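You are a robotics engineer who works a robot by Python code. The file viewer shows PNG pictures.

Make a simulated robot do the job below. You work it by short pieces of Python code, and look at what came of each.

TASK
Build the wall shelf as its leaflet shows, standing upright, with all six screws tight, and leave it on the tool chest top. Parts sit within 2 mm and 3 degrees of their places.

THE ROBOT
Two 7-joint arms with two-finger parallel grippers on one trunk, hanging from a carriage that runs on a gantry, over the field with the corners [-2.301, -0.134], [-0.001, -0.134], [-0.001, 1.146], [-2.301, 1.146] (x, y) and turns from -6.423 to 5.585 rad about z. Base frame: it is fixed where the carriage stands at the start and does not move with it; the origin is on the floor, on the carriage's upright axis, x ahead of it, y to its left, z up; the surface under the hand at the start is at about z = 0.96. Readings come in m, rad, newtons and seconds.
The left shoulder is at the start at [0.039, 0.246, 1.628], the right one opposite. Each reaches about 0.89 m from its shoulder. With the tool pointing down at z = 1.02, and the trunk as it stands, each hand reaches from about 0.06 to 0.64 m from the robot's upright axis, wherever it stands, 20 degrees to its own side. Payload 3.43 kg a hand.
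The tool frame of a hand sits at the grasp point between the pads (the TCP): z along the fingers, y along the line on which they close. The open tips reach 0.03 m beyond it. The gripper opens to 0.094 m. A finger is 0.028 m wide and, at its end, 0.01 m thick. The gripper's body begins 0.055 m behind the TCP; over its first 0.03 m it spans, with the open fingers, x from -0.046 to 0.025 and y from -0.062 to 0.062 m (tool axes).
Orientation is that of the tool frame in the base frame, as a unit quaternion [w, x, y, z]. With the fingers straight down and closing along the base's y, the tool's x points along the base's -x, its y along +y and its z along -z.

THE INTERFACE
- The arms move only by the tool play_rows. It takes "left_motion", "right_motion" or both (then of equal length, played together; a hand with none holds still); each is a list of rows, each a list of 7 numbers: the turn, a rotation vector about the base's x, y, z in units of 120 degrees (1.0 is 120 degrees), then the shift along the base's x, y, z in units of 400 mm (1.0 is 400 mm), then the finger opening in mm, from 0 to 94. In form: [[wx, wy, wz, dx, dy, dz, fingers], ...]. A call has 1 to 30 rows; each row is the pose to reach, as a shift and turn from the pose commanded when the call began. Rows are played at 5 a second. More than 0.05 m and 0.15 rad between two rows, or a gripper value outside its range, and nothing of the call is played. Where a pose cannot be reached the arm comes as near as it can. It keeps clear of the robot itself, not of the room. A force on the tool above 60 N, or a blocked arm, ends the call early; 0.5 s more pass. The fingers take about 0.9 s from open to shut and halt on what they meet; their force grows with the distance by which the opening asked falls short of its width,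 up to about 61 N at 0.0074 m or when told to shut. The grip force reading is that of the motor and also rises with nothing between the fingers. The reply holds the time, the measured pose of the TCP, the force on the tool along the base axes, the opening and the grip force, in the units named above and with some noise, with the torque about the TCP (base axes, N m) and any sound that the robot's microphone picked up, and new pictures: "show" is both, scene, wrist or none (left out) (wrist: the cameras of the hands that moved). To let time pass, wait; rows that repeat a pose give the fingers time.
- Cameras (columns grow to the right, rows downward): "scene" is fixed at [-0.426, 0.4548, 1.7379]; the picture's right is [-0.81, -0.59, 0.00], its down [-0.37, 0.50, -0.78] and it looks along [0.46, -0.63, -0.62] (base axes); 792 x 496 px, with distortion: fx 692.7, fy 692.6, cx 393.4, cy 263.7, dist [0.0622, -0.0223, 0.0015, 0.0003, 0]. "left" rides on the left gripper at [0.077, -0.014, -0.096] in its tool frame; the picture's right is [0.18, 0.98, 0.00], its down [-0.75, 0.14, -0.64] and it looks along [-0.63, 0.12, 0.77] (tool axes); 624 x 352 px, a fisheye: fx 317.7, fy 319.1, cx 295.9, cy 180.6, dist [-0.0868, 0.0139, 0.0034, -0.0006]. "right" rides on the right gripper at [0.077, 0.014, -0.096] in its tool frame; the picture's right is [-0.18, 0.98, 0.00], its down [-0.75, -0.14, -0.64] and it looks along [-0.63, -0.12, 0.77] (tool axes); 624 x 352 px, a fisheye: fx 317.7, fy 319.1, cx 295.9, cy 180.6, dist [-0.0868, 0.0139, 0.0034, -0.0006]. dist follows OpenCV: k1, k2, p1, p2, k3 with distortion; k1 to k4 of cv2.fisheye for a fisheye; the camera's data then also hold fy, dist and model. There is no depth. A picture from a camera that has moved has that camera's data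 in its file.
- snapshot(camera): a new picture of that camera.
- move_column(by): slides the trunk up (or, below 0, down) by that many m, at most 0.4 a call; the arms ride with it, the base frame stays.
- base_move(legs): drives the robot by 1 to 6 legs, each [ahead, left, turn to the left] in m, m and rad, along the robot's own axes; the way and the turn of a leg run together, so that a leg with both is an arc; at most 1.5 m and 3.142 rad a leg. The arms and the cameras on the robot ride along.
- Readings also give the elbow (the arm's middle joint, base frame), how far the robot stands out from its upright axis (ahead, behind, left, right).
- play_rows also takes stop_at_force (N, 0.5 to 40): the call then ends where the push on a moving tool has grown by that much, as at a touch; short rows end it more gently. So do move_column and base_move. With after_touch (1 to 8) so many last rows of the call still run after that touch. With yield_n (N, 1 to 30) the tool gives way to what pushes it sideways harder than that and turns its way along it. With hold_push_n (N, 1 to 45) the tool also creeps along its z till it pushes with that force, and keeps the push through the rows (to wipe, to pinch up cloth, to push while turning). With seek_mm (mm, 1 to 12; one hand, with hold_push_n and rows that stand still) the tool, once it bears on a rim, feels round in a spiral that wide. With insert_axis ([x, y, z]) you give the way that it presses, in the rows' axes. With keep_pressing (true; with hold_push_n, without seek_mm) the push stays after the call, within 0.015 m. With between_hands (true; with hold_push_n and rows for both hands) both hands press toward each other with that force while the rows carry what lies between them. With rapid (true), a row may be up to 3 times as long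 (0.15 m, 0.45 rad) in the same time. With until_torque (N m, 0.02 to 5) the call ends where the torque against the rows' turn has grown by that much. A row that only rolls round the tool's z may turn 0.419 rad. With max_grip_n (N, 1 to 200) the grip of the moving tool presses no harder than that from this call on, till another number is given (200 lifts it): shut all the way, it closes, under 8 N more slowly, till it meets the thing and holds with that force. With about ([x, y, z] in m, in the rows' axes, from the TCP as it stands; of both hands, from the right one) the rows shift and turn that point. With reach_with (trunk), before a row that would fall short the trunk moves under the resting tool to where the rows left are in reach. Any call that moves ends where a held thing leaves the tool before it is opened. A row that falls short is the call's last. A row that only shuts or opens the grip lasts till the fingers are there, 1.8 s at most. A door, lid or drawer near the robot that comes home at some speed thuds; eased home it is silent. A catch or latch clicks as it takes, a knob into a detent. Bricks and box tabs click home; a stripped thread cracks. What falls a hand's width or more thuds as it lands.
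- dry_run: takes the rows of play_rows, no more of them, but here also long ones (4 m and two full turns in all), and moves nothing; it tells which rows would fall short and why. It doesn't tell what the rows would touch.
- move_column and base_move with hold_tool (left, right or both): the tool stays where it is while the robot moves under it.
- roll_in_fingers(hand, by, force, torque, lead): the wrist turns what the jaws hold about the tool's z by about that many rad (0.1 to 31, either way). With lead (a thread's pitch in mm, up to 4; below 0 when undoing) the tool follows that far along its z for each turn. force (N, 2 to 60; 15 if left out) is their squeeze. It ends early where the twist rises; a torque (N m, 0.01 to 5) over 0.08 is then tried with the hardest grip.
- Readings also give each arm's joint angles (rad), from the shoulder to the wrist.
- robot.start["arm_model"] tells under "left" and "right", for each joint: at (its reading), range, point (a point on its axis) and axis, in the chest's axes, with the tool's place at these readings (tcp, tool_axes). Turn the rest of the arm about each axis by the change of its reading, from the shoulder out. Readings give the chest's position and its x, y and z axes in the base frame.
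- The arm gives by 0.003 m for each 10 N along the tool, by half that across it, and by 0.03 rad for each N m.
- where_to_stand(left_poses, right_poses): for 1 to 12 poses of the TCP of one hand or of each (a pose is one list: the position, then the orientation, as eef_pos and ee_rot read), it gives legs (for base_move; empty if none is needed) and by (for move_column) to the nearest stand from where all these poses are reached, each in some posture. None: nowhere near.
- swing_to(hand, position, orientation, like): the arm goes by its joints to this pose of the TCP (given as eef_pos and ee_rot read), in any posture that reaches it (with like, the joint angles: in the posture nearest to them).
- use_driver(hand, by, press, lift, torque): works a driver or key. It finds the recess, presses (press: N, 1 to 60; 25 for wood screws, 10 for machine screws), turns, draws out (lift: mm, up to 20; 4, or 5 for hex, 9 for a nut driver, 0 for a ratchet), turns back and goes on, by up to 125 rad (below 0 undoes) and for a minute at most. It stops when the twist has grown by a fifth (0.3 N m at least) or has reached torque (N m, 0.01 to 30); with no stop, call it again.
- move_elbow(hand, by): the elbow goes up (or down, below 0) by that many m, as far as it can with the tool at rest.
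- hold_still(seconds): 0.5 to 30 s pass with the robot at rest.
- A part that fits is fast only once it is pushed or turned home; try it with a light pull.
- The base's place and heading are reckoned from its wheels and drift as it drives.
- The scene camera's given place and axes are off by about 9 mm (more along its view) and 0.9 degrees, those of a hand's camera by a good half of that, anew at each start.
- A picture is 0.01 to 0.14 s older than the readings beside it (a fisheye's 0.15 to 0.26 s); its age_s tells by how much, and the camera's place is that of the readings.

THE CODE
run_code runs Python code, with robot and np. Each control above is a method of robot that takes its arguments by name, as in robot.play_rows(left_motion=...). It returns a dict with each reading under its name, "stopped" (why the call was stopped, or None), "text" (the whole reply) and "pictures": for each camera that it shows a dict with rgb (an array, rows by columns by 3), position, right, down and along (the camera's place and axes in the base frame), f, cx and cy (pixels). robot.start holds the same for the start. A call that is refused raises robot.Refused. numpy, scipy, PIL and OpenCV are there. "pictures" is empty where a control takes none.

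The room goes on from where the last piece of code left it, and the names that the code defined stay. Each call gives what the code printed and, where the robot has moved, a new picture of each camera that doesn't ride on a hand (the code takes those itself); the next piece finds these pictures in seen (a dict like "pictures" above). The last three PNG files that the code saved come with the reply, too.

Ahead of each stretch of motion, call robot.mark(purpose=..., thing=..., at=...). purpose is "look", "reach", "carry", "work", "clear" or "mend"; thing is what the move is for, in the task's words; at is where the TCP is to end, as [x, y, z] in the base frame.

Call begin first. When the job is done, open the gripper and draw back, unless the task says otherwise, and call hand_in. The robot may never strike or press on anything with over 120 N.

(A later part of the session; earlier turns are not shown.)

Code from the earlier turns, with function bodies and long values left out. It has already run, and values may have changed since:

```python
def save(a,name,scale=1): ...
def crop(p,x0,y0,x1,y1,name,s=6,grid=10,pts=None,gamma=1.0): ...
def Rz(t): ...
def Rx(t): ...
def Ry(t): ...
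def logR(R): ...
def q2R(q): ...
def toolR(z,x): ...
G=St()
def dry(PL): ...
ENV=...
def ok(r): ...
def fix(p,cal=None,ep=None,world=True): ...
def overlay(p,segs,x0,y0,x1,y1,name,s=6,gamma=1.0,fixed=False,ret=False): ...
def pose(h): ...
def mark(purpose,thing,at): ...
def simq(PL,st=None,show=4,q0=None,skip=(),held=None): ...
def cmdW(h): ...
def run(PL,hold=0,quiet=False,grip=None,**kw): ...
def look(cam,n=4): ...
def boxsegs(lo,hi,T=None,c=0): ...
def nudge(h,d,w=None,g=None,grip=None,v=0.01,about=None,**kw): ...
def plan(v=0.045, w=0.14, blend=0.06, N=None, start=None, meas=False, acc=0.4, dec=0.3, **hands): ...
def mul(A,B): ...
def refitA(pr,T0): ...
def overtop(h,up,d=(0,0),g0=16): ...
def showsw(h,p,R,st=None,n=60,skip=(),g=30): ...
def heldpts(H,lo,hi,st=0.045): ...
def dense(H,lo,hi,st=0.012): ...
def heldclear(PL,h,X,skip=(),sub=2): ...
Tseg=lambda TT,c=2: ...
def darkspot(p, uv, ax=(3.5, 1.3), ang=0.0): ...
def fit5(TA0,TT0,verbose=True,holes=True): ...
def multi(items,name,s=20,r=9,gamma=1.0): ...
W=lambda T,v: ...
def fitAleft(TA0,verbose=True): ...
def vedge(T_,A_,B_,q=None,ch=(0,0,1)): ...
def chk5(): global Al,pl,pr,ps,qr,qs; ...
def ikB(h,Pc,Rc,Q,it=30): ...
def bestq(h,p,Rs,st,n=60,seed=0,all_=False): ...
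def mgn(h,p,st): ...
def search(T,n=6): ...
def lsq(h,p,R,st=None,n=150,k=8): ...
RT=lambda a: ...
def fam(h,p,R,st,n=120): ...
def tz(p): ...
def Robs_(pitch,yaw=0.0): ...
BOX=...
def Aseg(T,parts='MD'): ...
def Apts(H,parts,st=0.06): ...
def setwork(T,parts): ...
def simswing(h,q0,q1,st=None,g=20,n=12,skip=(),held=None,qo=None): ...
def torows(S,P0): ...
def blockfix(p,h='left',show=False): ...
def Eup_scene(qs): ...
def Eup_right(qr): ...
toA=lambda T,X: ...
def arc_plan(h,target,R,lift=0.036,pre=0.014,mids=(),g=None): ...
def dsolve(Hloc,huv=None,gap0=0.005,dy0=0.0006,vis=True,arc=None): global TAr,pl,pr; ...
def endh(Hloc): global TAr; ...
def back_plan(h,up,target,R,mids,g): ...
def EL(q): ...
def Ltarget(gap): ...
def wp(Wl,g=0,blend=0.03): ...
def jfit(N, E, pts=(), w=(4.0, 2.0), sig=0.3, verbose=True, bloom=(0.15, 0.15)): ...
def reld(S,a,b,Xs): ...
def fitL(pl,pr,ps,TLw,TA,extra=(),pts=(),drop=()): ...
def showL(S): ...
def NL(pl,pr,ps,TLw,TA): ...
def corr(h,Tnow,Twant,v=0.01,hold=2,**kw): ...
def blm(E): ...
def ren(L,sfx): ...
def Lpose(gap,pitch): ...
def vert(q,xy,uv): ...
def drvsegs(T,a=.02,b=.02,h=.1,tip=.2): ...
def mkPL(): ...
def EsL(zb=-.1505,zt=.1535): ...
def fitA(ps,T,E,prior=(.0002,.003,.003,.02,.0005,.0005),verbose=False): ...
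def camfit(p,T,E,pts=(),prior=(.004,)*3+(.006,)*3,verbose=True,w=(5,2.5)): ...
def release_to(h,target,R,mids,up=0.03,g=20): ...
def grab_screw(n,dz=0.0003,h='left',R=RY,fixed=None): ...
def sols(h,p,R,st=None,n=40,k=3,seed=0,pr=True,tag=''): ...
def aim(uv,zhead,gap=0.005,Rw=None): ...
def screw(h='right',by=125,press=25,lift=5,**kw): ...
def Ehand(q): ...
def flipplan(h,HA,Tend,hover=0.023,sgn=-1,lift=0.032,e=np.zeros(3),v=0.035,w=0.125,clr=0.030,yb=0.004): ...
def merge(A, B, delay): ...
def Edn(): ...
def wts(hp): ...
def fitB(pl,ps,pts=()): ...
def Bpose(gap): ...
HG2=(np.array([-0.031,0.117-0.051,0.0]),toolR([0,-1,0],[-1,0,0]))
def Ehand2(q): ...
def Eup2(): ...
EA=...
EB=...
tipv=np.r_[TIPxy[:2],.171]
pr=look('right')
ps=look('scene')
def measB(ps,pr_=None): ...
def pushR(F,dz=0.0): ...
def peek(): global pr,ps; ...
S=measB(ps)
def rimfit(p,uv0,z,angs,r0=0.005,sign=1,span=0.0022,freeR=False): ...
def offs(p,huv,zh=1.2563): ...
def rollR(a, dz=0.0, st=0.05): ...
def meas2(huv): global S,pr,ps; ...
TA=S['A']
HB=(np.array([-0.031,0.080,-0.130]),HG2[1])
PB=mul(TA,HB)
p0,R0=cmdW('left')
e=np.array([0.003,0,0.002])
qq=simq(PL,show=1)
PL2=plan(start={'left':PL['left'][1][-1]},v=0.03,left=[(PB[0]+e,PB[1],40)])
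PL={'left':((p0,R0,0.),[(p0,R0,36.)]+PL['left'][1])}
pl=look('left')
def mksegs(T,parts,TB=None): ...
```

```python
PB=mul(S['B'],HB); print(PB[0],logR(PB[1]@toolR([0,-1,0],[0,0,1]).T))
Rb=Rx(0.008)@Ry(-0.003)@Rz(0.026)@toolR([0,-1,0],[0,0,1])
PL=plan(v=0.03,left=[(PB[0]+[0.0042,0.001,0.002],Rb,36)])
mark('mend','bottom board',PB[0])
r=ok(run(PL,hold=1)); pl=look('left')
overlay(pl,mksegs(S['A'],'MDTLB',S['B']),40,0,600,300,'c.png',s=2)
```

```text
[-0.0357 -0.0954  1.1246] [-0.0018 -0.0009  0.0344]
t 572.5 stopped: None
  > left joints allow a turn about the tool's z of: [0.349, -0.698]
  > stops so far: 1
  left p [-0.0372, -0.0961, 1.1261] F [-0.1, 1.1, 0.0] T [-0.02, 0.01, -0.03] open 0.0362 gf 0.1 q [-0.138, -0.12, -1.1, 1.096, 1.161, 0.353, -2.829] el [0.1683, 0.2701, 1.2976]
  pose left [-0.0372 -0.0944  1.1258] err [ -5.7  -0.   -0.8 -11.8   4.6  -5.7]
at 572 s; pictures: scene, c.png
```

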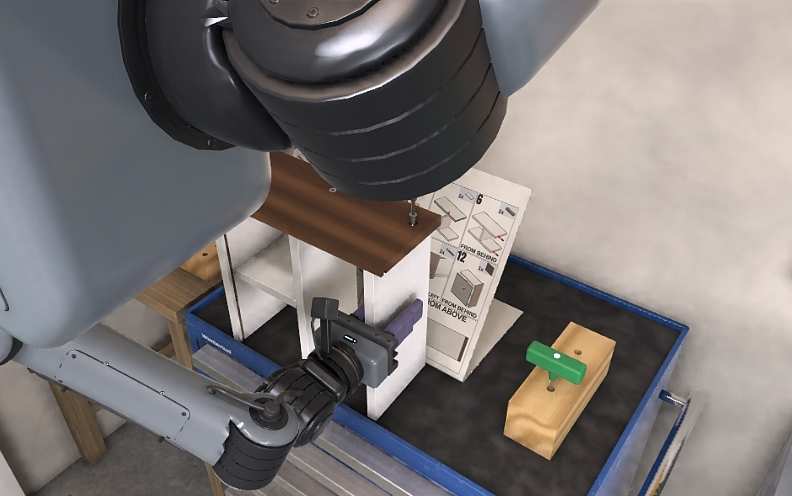

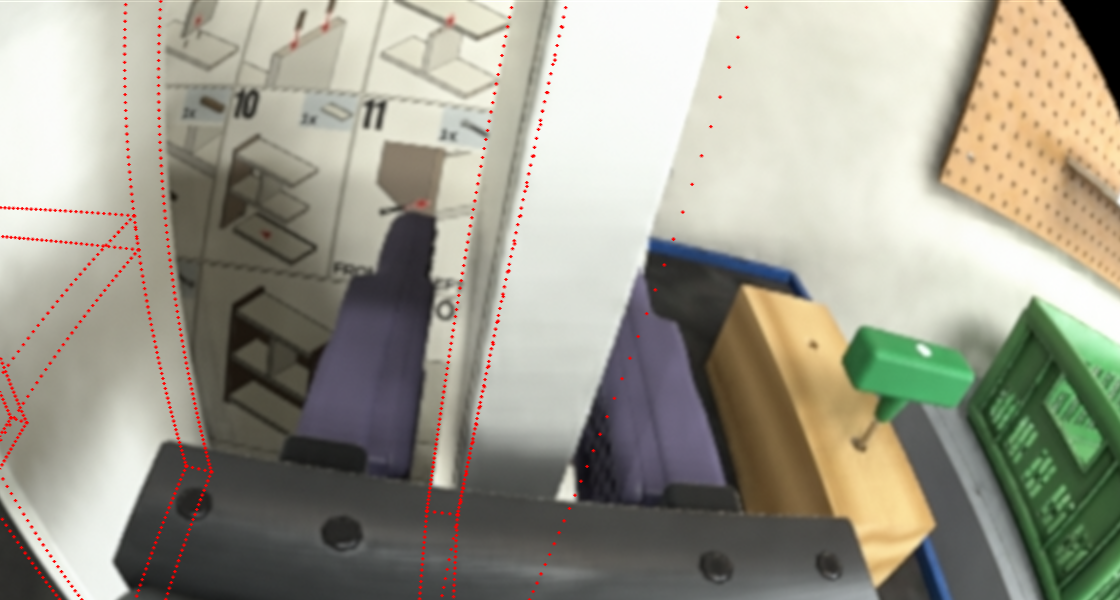

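```python
r=ok(nudge('left',[0.0028,0,0],w=np.array([0,0,0.006]),hold=1,grip=0)); meas2((297.8,53.3)); print(r['right_force'],r['right_ft_torque'])
```

```text
t 573.7 stopped: None
  > left_mean force: [-0.61, 0.38, 0.13]
  > right_mean force: [-1.7, -0.22, -0.15]
  > left joints allow a turn about the tool's z of: [0.349, -0.698]
  > stops so far: 1
  left p [-0.035, -0.0952, 1.1264] F [-2.4, 0.5, -0.5] T [-0.03, 0.08, -0.12] open 0.0191 gf 61.4 q [-0.141, -0.115, -1.098, 1.101, 1.162, 0.353, -2.827] el [0.1738, 0.2707, 1.2976]
  pose left [-0.0347 -0.0937  1.1264] err [ -6.    0.7  -0.2 -10.6   5.3  -7.3]
B rot [-27.7  -2.9  -1.3]
head [-0.0345 -0.1398  1.2563] 5.06 0.09 hole [-0.0353 -0.1391  1.244 ] 0.17 offset mm [ 0.86 -0.73]
[-0.5, 0.2, 0.6] [0.05, 0.12, 0.24]
at 574 s; pictures: scene, b.png, a.png
```

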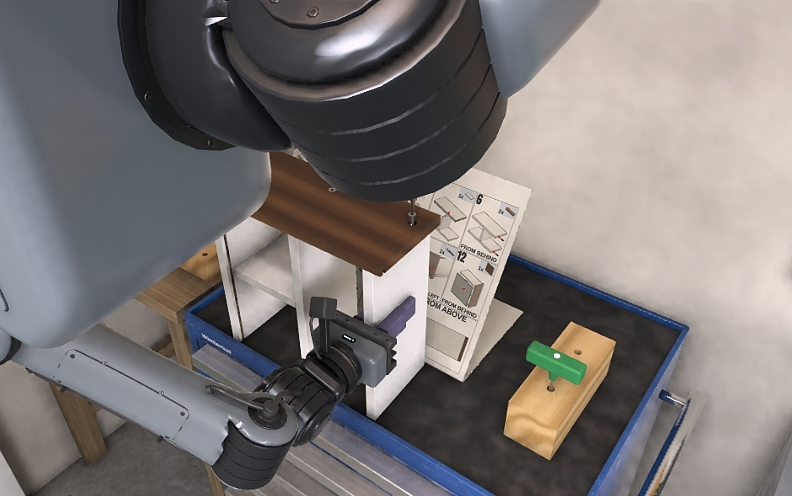

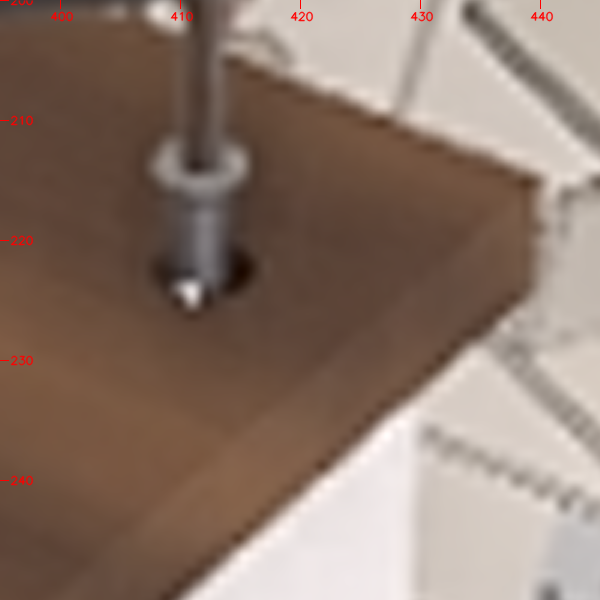

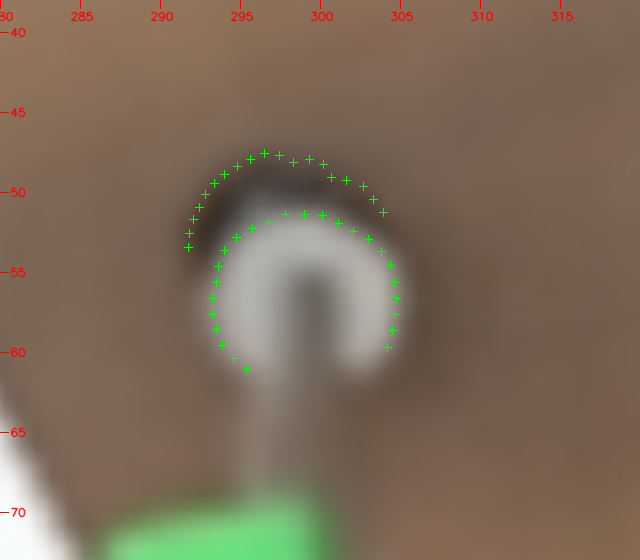

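```python
mark('mend','screw',pose('right')[0])
r=rollR(-0.30,st=0.1); meas2((298.3,53.0));
```

```text
roll -0.3 F [-1.04, -0.04, 0.42] T [0.2, 0.14, 0.4] | left [-0.6, 1.3, 0.8] [-0.07, -0.1, -0.29] None
B rot [-23.2  -2.4  -0.2]
head [-0.0335 -0.1404  1.2563] 5.09 0.08 hole [-0.0339 -0.1398  1.244 ] 0.3 offset mm [ 0.48 -0.54]
at 576 s; pictures: scene, b.png, a.png
```

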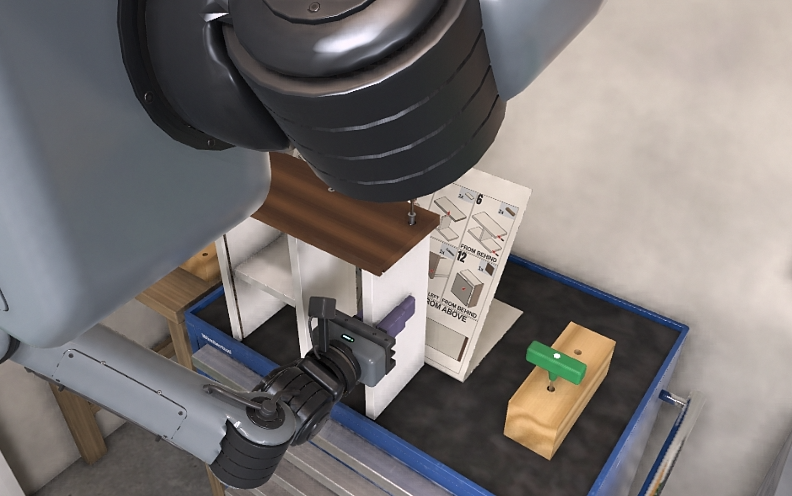

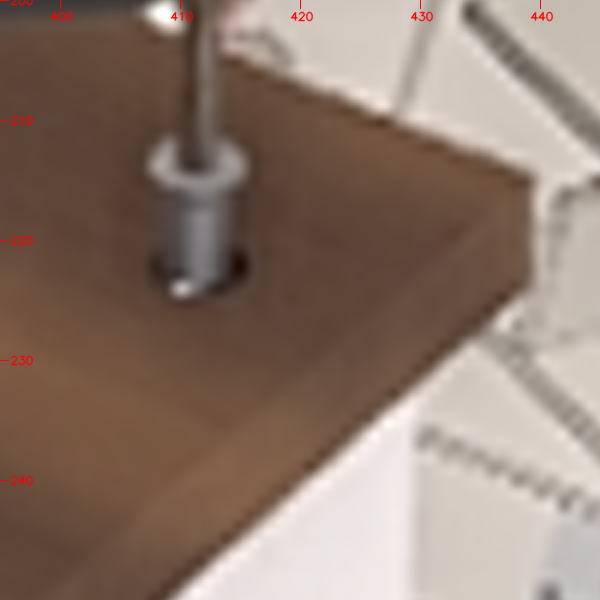

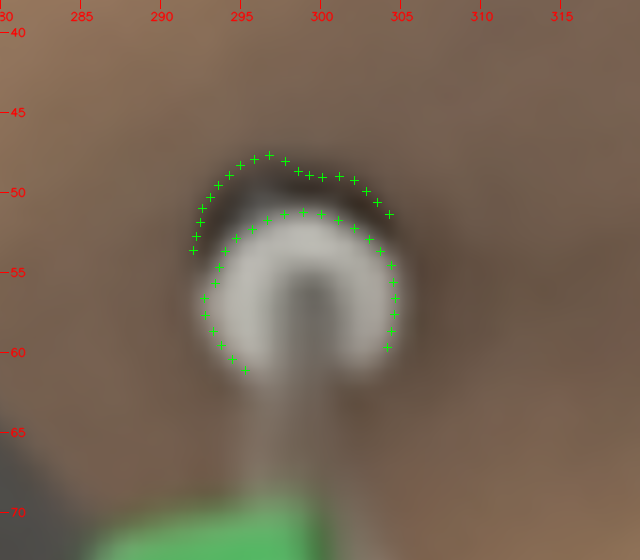

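```python
ok(nudge('left',[0,0,0],w=np.array([0,0,-0.011]),quiet=True))
r=rollR(-0.55,dz=-0.0002,st=0.14); meas2((298.8,53.0));
```

```text
roll -0.55 F [-0.96, -1.85, -0.47] T [-0.26, 0.12, 0.74] | left [0.6, 2.8, 4.8] [1.04, 0.0, -0.38] None
B rot [-2.4 -3.1 -0.2]
head [-0.0337 -0.1391  1.2563] 5.01 0.07 hole [-0.0334 -0.1386  1.244 ] 0.21 offset mm [-0.36 -0.45]
at 578 s; pictures: scene, b.png, a.png
```

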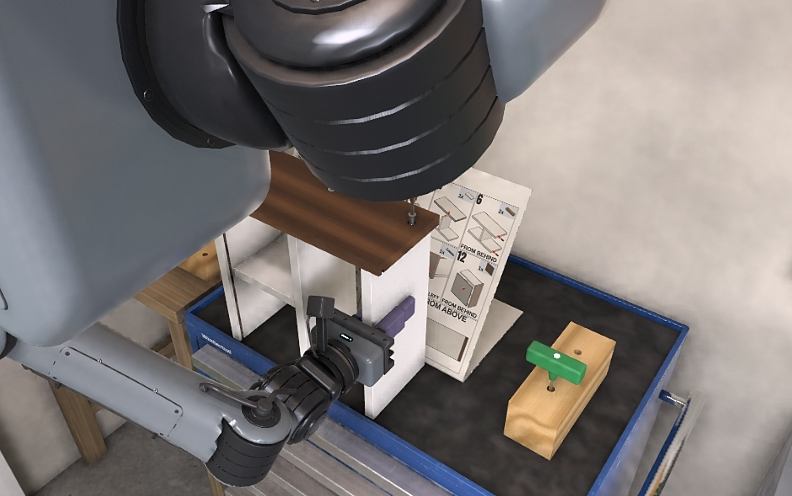

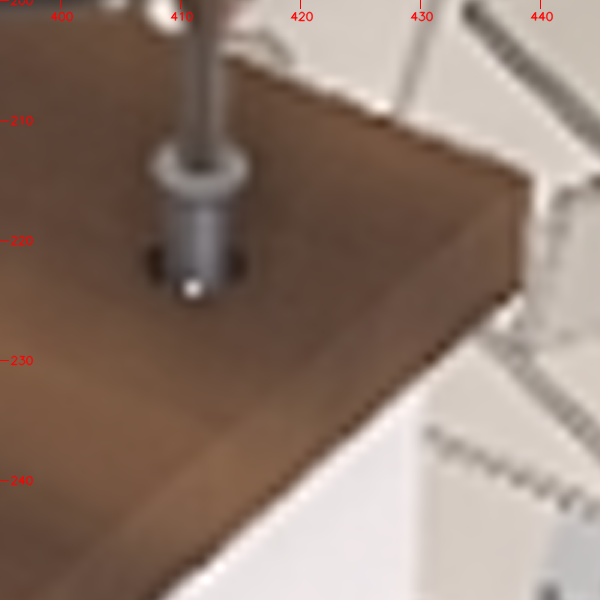

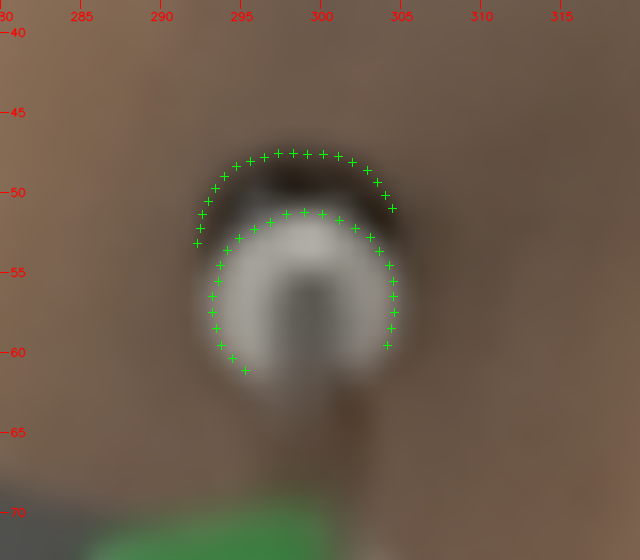

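```python
r=rollR(0.90,dz=0.0002,st=0.14); meas2((298.8,53.0))
r=rollR(-0.32,st=0.11); meas2((298.8,53.0));
```

```text
roll 0.9 F [-0.71, -0.48, 0.8] T [-0.1, 0.14, -0.05] | left [0.4, 1.7, -0.1] [-0.43, 0.09, 0.19] None
B rot [-37.7  -2.4   0. ]
head [-0.0323 -0.1391  1.2563] 5.12 0.18 hole [-0.0334 -0.1387  1.244 ] 0.17 offset mm [ 1.11 -0.47]
roll -0.32 F [-0.75, -1.01, 3.46] T [-0.19, 0.13, 0.48] | left [1.5, 2.0, 0.2] [-0.75, 0.13, -0.32] None
B rot [-5.3 -6.4 -1.6]
head [-0.0336 -0.1401  1.2563] 5.08 0.07 hole [-0.034  -0.1396  1.244 ] 0.43 offset mm [ 0.35 -0.57]
at 581 s; pictures: scene, b.png, a.png
```

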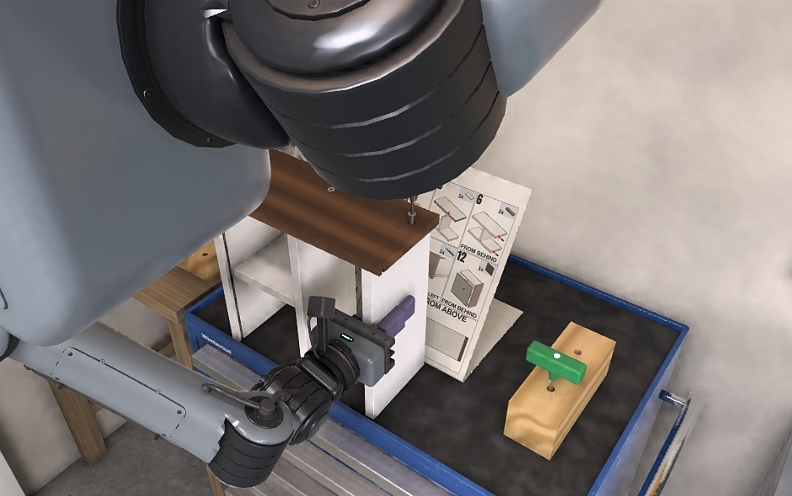

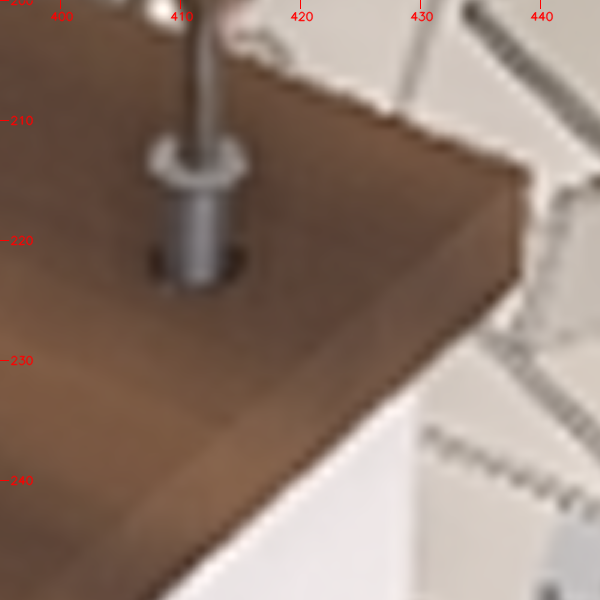

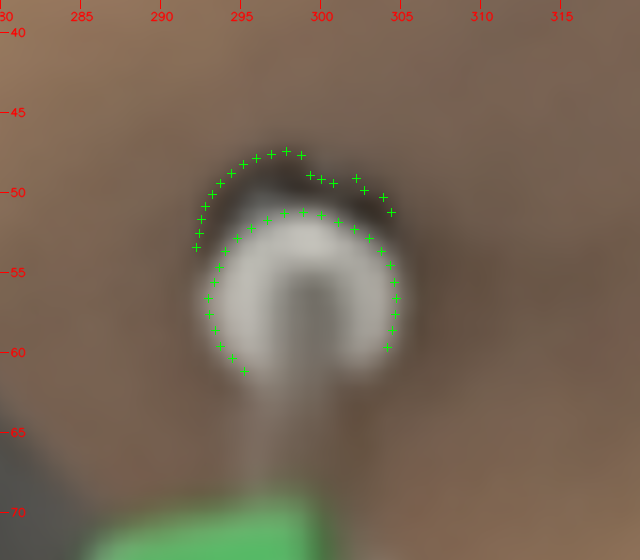

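```python
r=rollR(-0.35,dz=0.0003,st=0.12); meas2((298.8,53.0));
```

```text
roll -0.35 F [-1.0, -0.84, 0.37] T [-0.17, 0.18, 0.71] | left [1.3, 0.0, 5.6] [1.24, -0.01, -0.8] None
B rot [ 1.2 -2.2 -0.4]
head [-0.0333 -0.1393  1.2563] 5.06 0.07 hole [-0.0326 -0.1388  1.244 ] 0.16 offset mm [-0.76 -0.48]
at 583 s; pictures: scene, b.png, a.png
```

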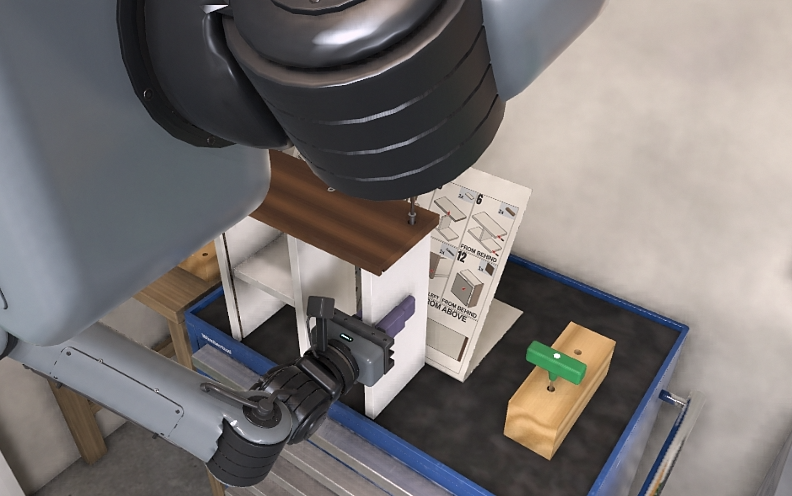

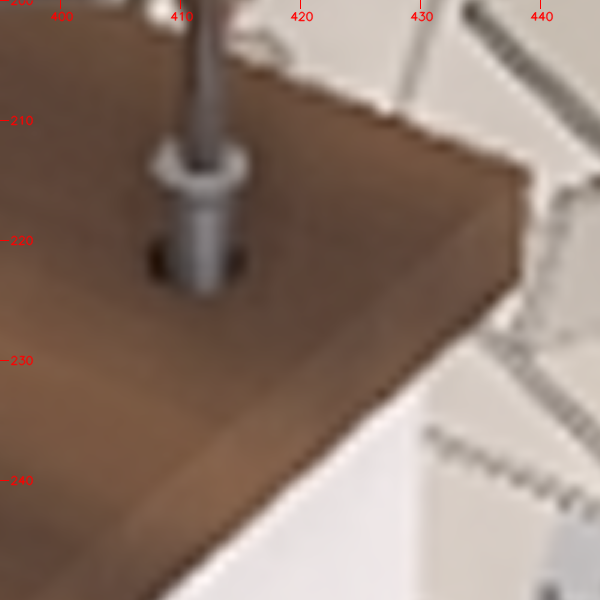

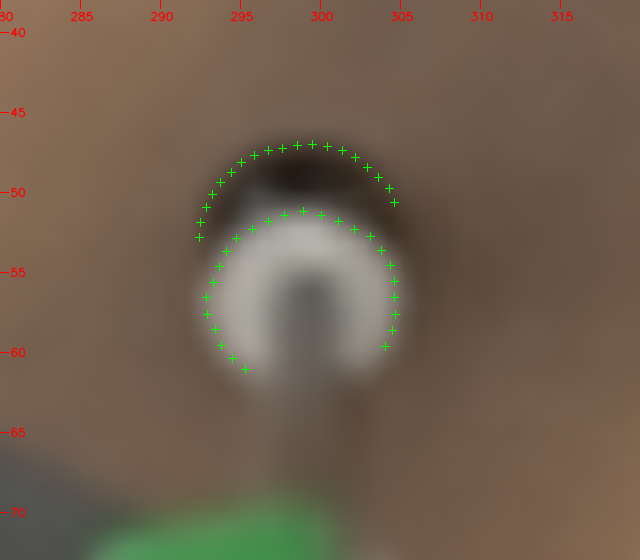

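```python
Rl0=toolR([0,-1,0],[0,0,1])
for l in G.log[-17:]:
    Rl=q2R(l['left_ee_rot']); Rr=q2R(l['right_ee_rot'])
    print(l['time_s'],'L',np.array(l['left_eef_pos'])*1000,(logR(Rl@Rl0.T)*1000).round(0),l['left_force'],l['left_ft_torque'],l['left_opening'],'R z',l['right_eef_pos'][2],'yaw %.2f'%np.arctan2(Rr[1,0],Rr[0,0]),l['right_force'][2],l['right_ft_torque'][2])
pl=look('left'); save(pl['rgb'],'a.png',1.5); crop(ps,340,180,460,300,'b.png',s=7,grid=10,gamma=0.7)
```

```text
559.9 L [  92.4 -108.3 1126.5] [-11.   1.   9.] [0.6, 0.0, 0.5] [0.33, -0.01, -0.16] 0.0188 R z 1.4245 yaw 0.57 -3.6 0.21
561.0 L [  92.4 -108.2 1126.5] [-10.   2.   8.] [-0.5, 0.9, 1.2] [0.2, -0.04, -0.16] 0.0188 R z 1.4244 yaw 0.68 -3.4 -0.21
562.4 L [  92.2 -108.  1127.3] [-10.   2.  28.] [-0.9, 4.1, 0.4] [-0.36, -0.01, 0.56] 0.0188 R z 1.4243 yaw 0.91 0.5 -0.82
563.9 L [  92.1 -108.1 1127.3] [-10.   2.  28.] [-0.8, 2.3, 0.7] [-0.22, 0.04, 0.45] 0.0188 R z 1.4257 yaw 1.42 1.0 -0.48
565.0 L [  92.5 -108.2 1127.3] [-11.   1.  27.] [0.9, 3.2, 0.1] [-0.18, 0.0, 0.47] 0.0188 R z 1.4236 yaw 1.42 1.3 -0.48
566.1 L [  94.2 -106.5 1128.7] [-8.  2. 18.] [4.6, 2.3, 1.2] [0.16, -0.01, 0.31] 0.0188 R z 1.4235 yaw 1.43 1.5 -0.06
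567.2 L [  93.6 -106.6 1128.8] [-12.  -0.  12.] [1.1, 1.5, 0.4] [-0.17, 0.01, 0.39] 0.0188 R z 1.4244 yaw 1.44 0.0 -0.03
568.3 L [  93.7 -107.1 1128.8] [-14.  -0.  10.] [0.8, -1.4, 0.6] [-0.08, 0.03, 0.38] 0.0188 R z 1.4251 yaw 1.35 0.6 0.14
571.1 L [ -39.2   -5.1 1126.3] [-10.   2.  12.] [-0.5, 0.3, 0.3] [0.05, -0.01, 0.01] 0.0404 R z 1.4245 yaw 1.35 0.5 0.26
572.5 L [ -37.2  -96.1 1126.1] [-3.  1. 23.] [-0.1, 1.1, 0.0] [-0.02, 0.01, -0.03] 0.0362 R z 1.4245 yaw 1.35 0.7 0.23
573.7 L [ -35.   -95.2 1126.4] [-1.  1. 29.] [-2.4, 0.5, -0.5] [-0.03, 0.08, -0.12] 0.0191 R z 1.426 yaw 1.34 0.6 0.24
575.0 L [ -34.1  -94.8 1125.7] [-5.  1. 23.] [-0.6, 1.3, 0.8] [-0.07, -0.1, -0.29] 0.0191 R z 1.4248 yaw 1.04 1.4 0.4
576.1 L [ -33.8  -94.9 1125.7] [-6. -0. 18.] [-1.4, 0.6, -0.3] [-0.19, 0.09, -0.19] 0.0191 R z 1.4248 yaw 1.04 -0.6 0.33
577.5 L [ -33.4  -94.2 1127.1] [-8. -2.  2.] [0.6, 2.8, 4.8] [1.04, 0.0, -0.38] 0.0191 R z 1.4235 yaw 0.50 -0.5 0.74
579.6 L [ -33.1  -94.4 1127.2] [-8. -2. 34.] [0.4, 1.7, -0.1] [-0.43, 0.09, 0.19] 0.0191 R z 1.4238 yaw 1.37 0.2 -0.05
580.9 L [ -33.2  -94.7 1127.2] [-10.  -2.  12.] [1.5, 2.0, 0.2] [-0.75, 0.13, -0.32] 0.0191 R z 1.4238 yaw 1.07 3.9 0.48
582.3 L [ -33.4  -94.6 1127.2] [-12.  -2.   2.] [1.3, 0.0, 5.6] [1.24, -0.01, -0.8] 0.0191 R z 1.4236 yaw 0.73 1.0 0.71
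at 583 s; pictures: a.png, b.png
```

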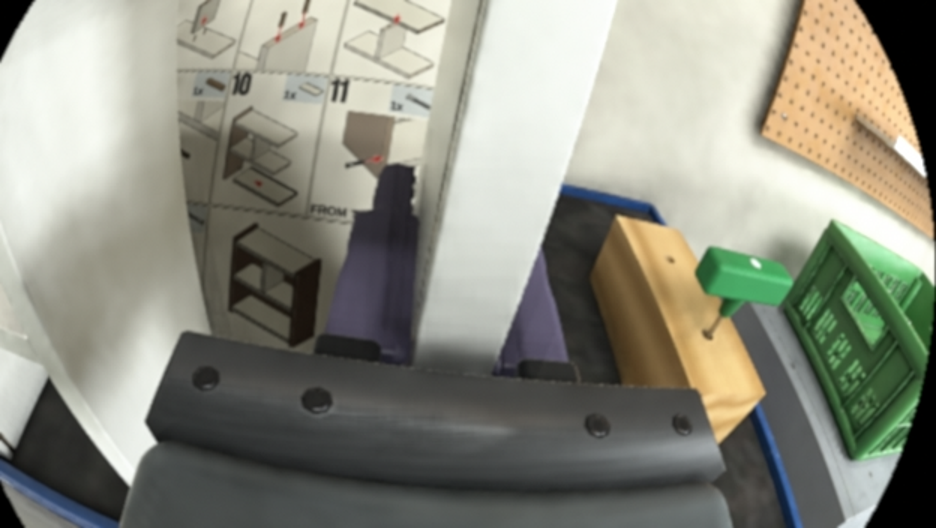

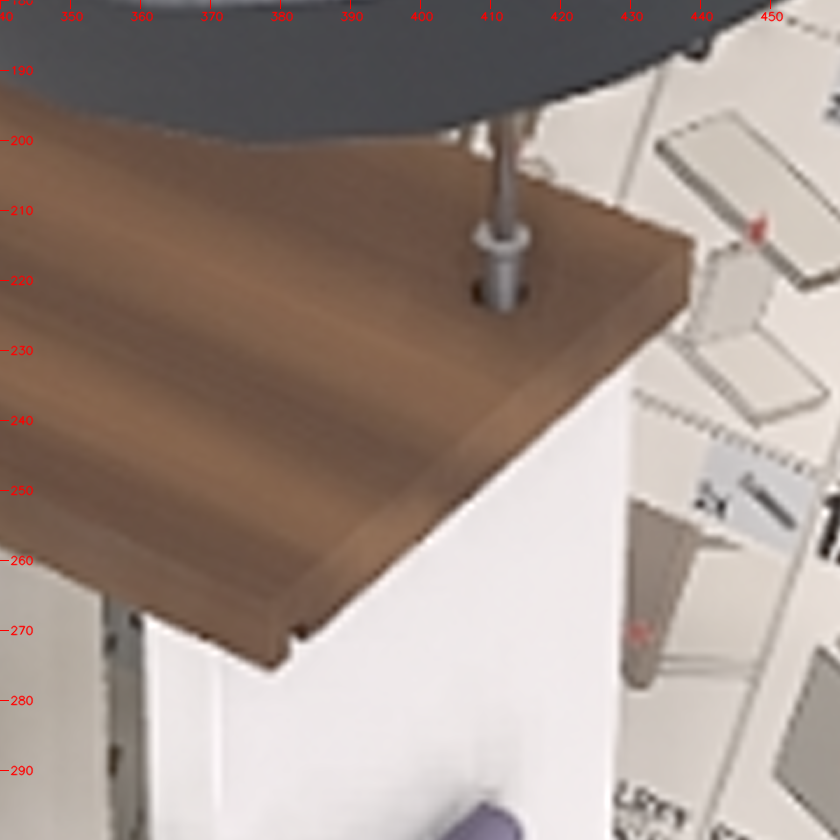

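```python
r=ok(nudge('left',[0,0,0],w=np.array([0,0,0.013]),hold=2,quiet=True)); print(r['left_force'],r['left_ft_torque'],r['right_force'],r['right_ft_torque'],(logR(pose('left')[1]@Rl0.T)*1000).round(0)); meas2((298.8,53.0));
```

```text
[0.8, 0.7, 2.6] [1.07, -0.05, -1.01] [-1.4, -0.6, 0.6] [-0.11, 0.28, 0.74] [-12.  -1.   3.]
B rot [-7.2 -9.9 -3.2]
head [-0.0335 -0.1388  1.2563] 5.06 0.08 hole [-0.0333 -0.1383  1.244 ] 0.17 offset mm [-0.18 -0.46]
at 584 s; pictures: scene, b.png, a.png
```

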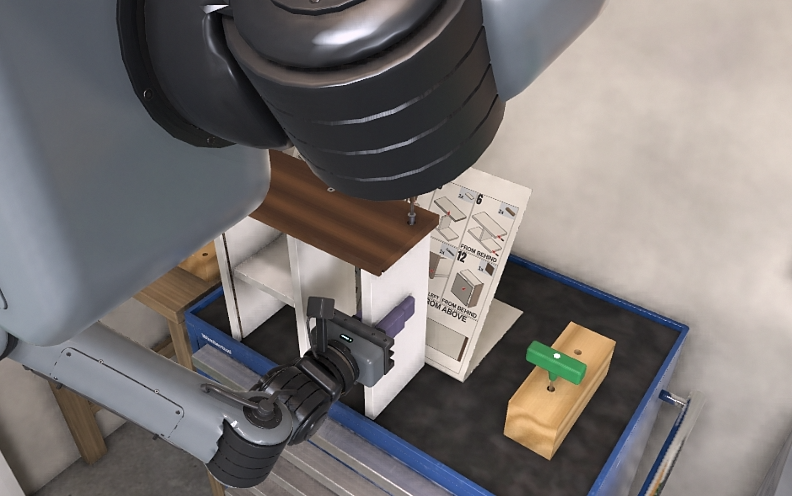

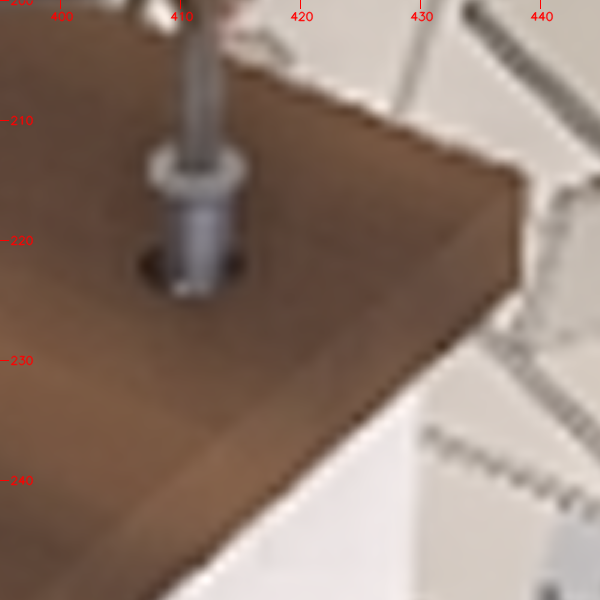

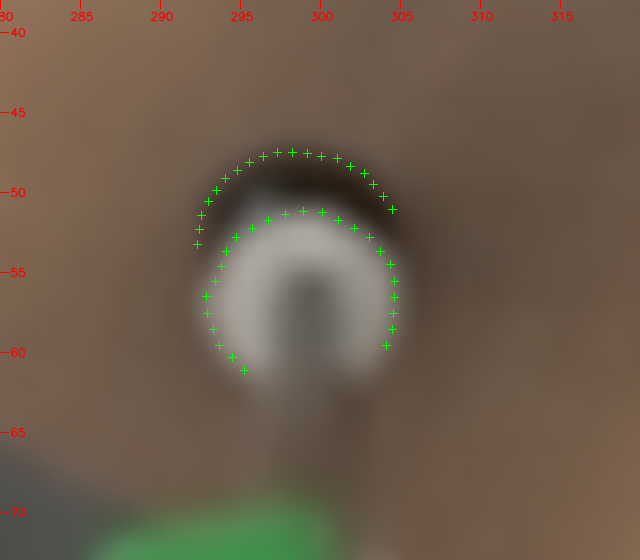

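```python
r=rollR(-0.40,dz=-0.0002,st=0.1); print((logR(pose('left')[1]@Rl0.T)*1000).round(0)); meas2((298.8,53.0));
```

```text
roll -0.4 F [-1.84, -1.88, 0.33] T [-0.18, 0.17, 0.83] | left [0.6, 0.1, 0.2] [-0.55, 0.02, -0.69] None
[-10.  -0.   6.]
B rot [-3.  -2.9 -0.7]
head [-0.0332 -0.1395  1.2563] 5.07 0.08 hole [-0.0328 -0.1392  1.244 ] 0.4 offset mm [-0.32 -0.37]
at 586 s; pictures: scene, b.png, a.png
```

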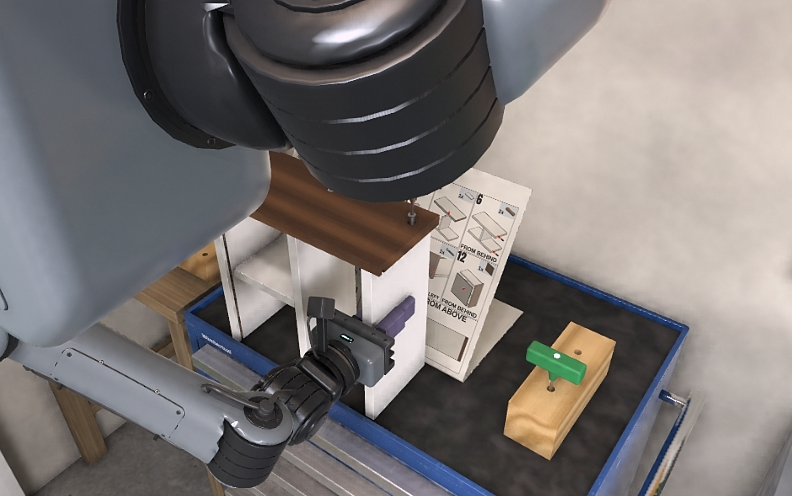

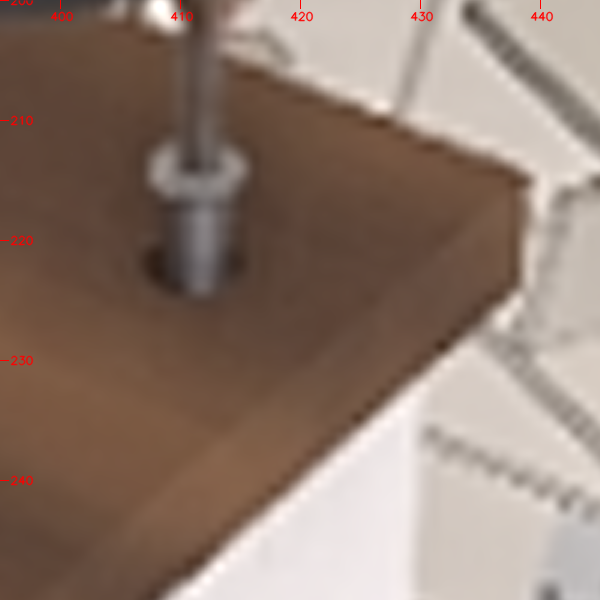

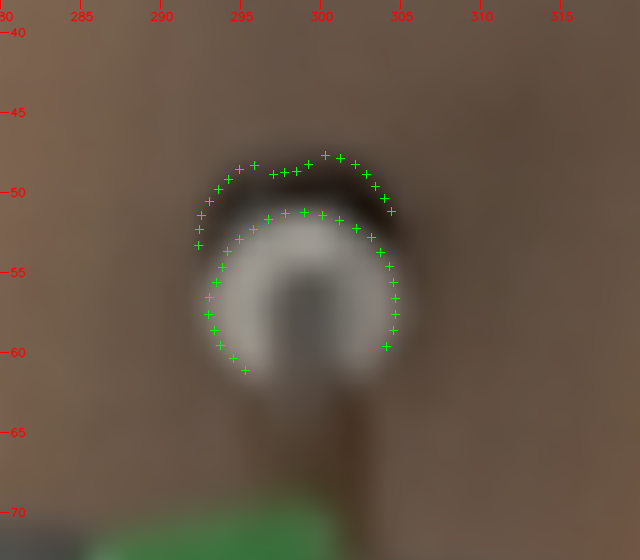

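```python
p0,R0=cmdW('right'); pl0,Rl_=cmdW('left')
R1=R0@Rz(-0.2); p1=p0+(R0-R1)@tipv
mark('mend','screw',pose('right')[0]+[0,0,0.007])
PL={'right':((p0,R0,G.grip['right']),[(p0+(R0-R0@Rz(-0.1))@tipv,R0@Rz(-0.1),G.grip['right']),(p1,R1,G.grip['right']),(p1+[0,0,0.004],R1,G.grip['right']),(p1+[0,0,0.008],R1,G.grip['right'])]),
    'left':((pl0,Rl_,0),[(pl0,Rz(0.0025*k)@Rl_,0) for k in (1,2,3,4)])}
r=ok(run(PL,hold=2)); pr=look('right'); crop(pr,265,25,335,95,'a.png',s=10,grid=5,gamma=0.8,pts=[(299,55.7)]); print(pose('right')[1][:2,2])
```

```text
t 587.1 stopped: None
  > left_mean force: [-0.85, 0.68, 0.48]
  > right_mean force: [-0.1, 0.36, -3.38]
  > left joints allow a turn about the tool's z of: [0.349, -0.524]
  > right joints allow a turn about the tool's z of: [4.887, -1.222]
  > stops so far: 1
  right p [-0.0333, -0.1393, 1.4323] F [0.5, 0.1, -2.8] T [-0.01, -0.02, 0.03] open 0.0458 gf 61.0 q [2.087, 0.318, -1.943, 1.99, -1.168, 0.374, -1.937] el [-0.3123, -0.0825, 1.7821]
  left p [-0.0332, -0.0945, 1.1272] F [-1.3, 1.4, 0.3] T [-0.5, 0.05, 0.02] open 0.0191 gf 60.7 q [-0.14, -0.129, -1.089, 1.079, 1.175, 0.368, -2.82] el [0.1672, 0.2714, 1.2969]
  pose right [-0.0343 -0.1384  1.4322] err [-1.1  0.5 -0.4  6.4  1.6 -8.5]
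  pose left [-0.0336 -0.0936  1.1266] err [ -5.    0.8  -0.  -18.1   1.2  -6.9]
[0.0185 0.0101]
at 587 s; pictures: scene, a.png
```

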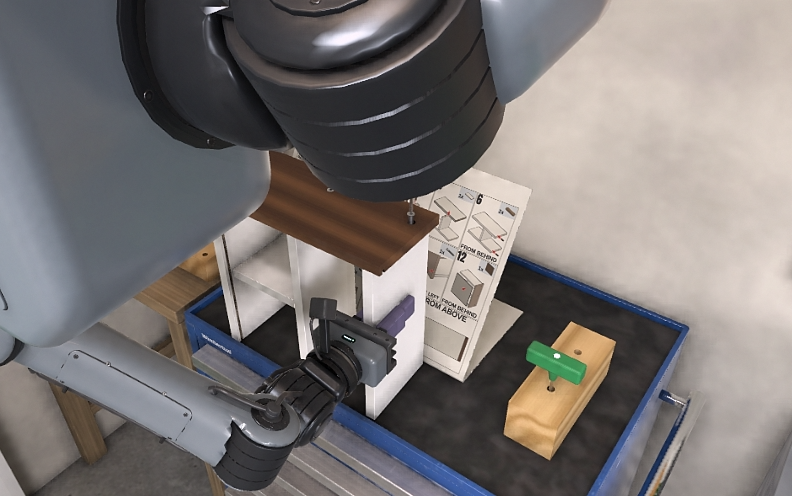

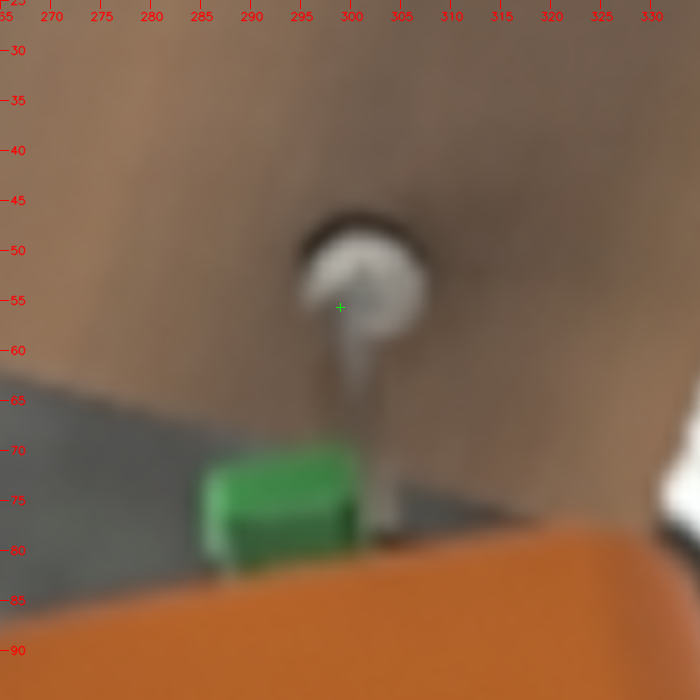

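```python
aim((301.4,53.7),1.2560); pr=look('right'); crop(pr,265,25,335,95,'b.png',s=10,grid=5,gamma=0.8,pts=[(299,55.7)]); print(pose('right')[0],pose('right')[1][:2,2])
```

```text
head [-0.0024  0.0019  0.1762] move [ 0.4933 -2.1043 -0.2431] turn [-10.3006  18.3877   0.    ]
[-0.0297 -0.1391  1.4307] [ 0.     -0.0019]
at 590 s; pictures: scene, b.png
```

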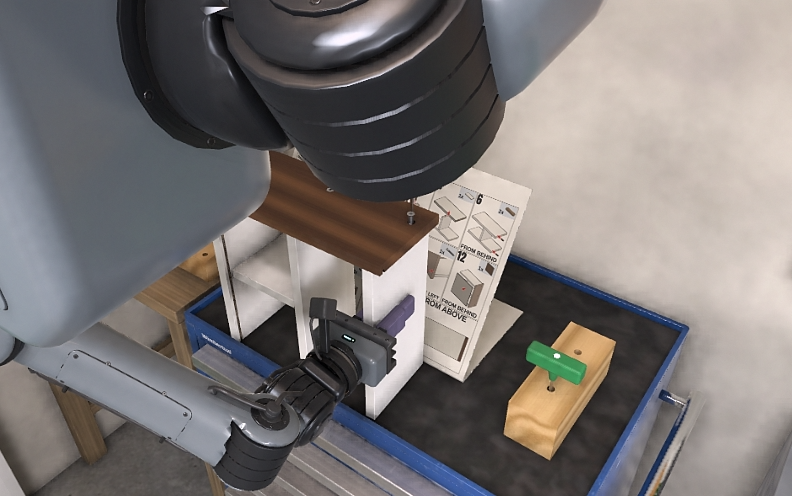

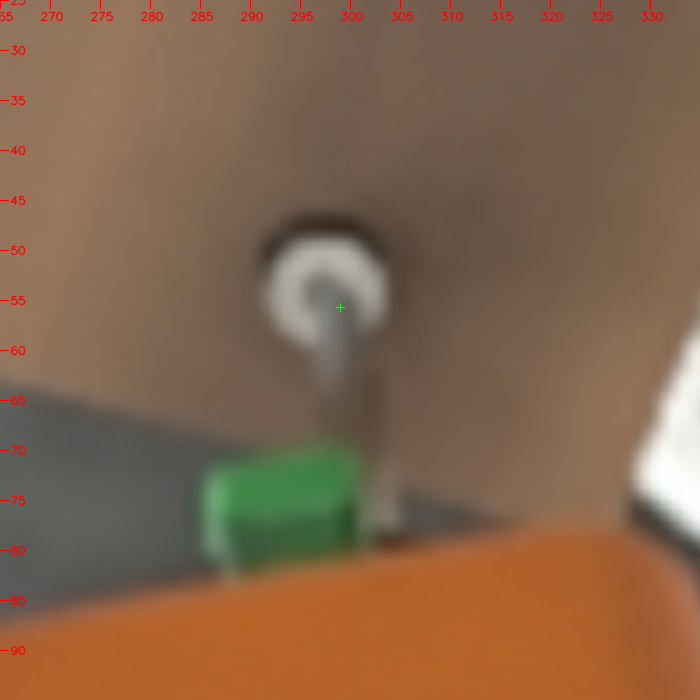

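```python
mark('work','screw',pose('right')[0]+[0,0,-0.017])
r=screw(); print(r['stopped'],pose('right')[0],r['left_force'],(logR(pose('left')[1]@Rl0.T)*1000).round(0)); pr=look('right'); crop(pr,255,15,345,105,'a.png',s=8,grid=10,gamma=0.8); ps=look('scene'); crop(ps,395,200,445,250,'b.png',s=12,grid=10,gamma=0.8)
```

```text
t 621.2 stopped: the twist has grown
  > heard: click
  > stops so far: 1
  > turned: 0.0
  left p [-0.0337, -0.0949, 1.1295] F [0.8, -1.2, -9.8] T [-0.46, 0.37, -0.69] open 0.0191 gf 61.2 q [-0.14, -0.115, -1.098, 1.105, 1.166, 0.358, -2.822] el [0.174, 0.268, 1.2957]
  right p [-0.0315, -0.1397, 1.4148] F [0.5, -0.4, -3.2] T [-0.08, -0.13, 0.23] open 0.0458 gf 60.5 q [2.053, 0.297, -1.957, 1.983, -1.161, 0.33, -2.014] el [-0.3052, -0.0896, 1.7714]
lick
stops so far: 1
turned: 0.0
stopped: the twist has grown
the twist has grown [-0.0314 -0.1391  1.4145] [0.8, -1.2, -9.8] [-12.   9.  27.]
at 621 s; pictures: scene, a.png, b.png
```

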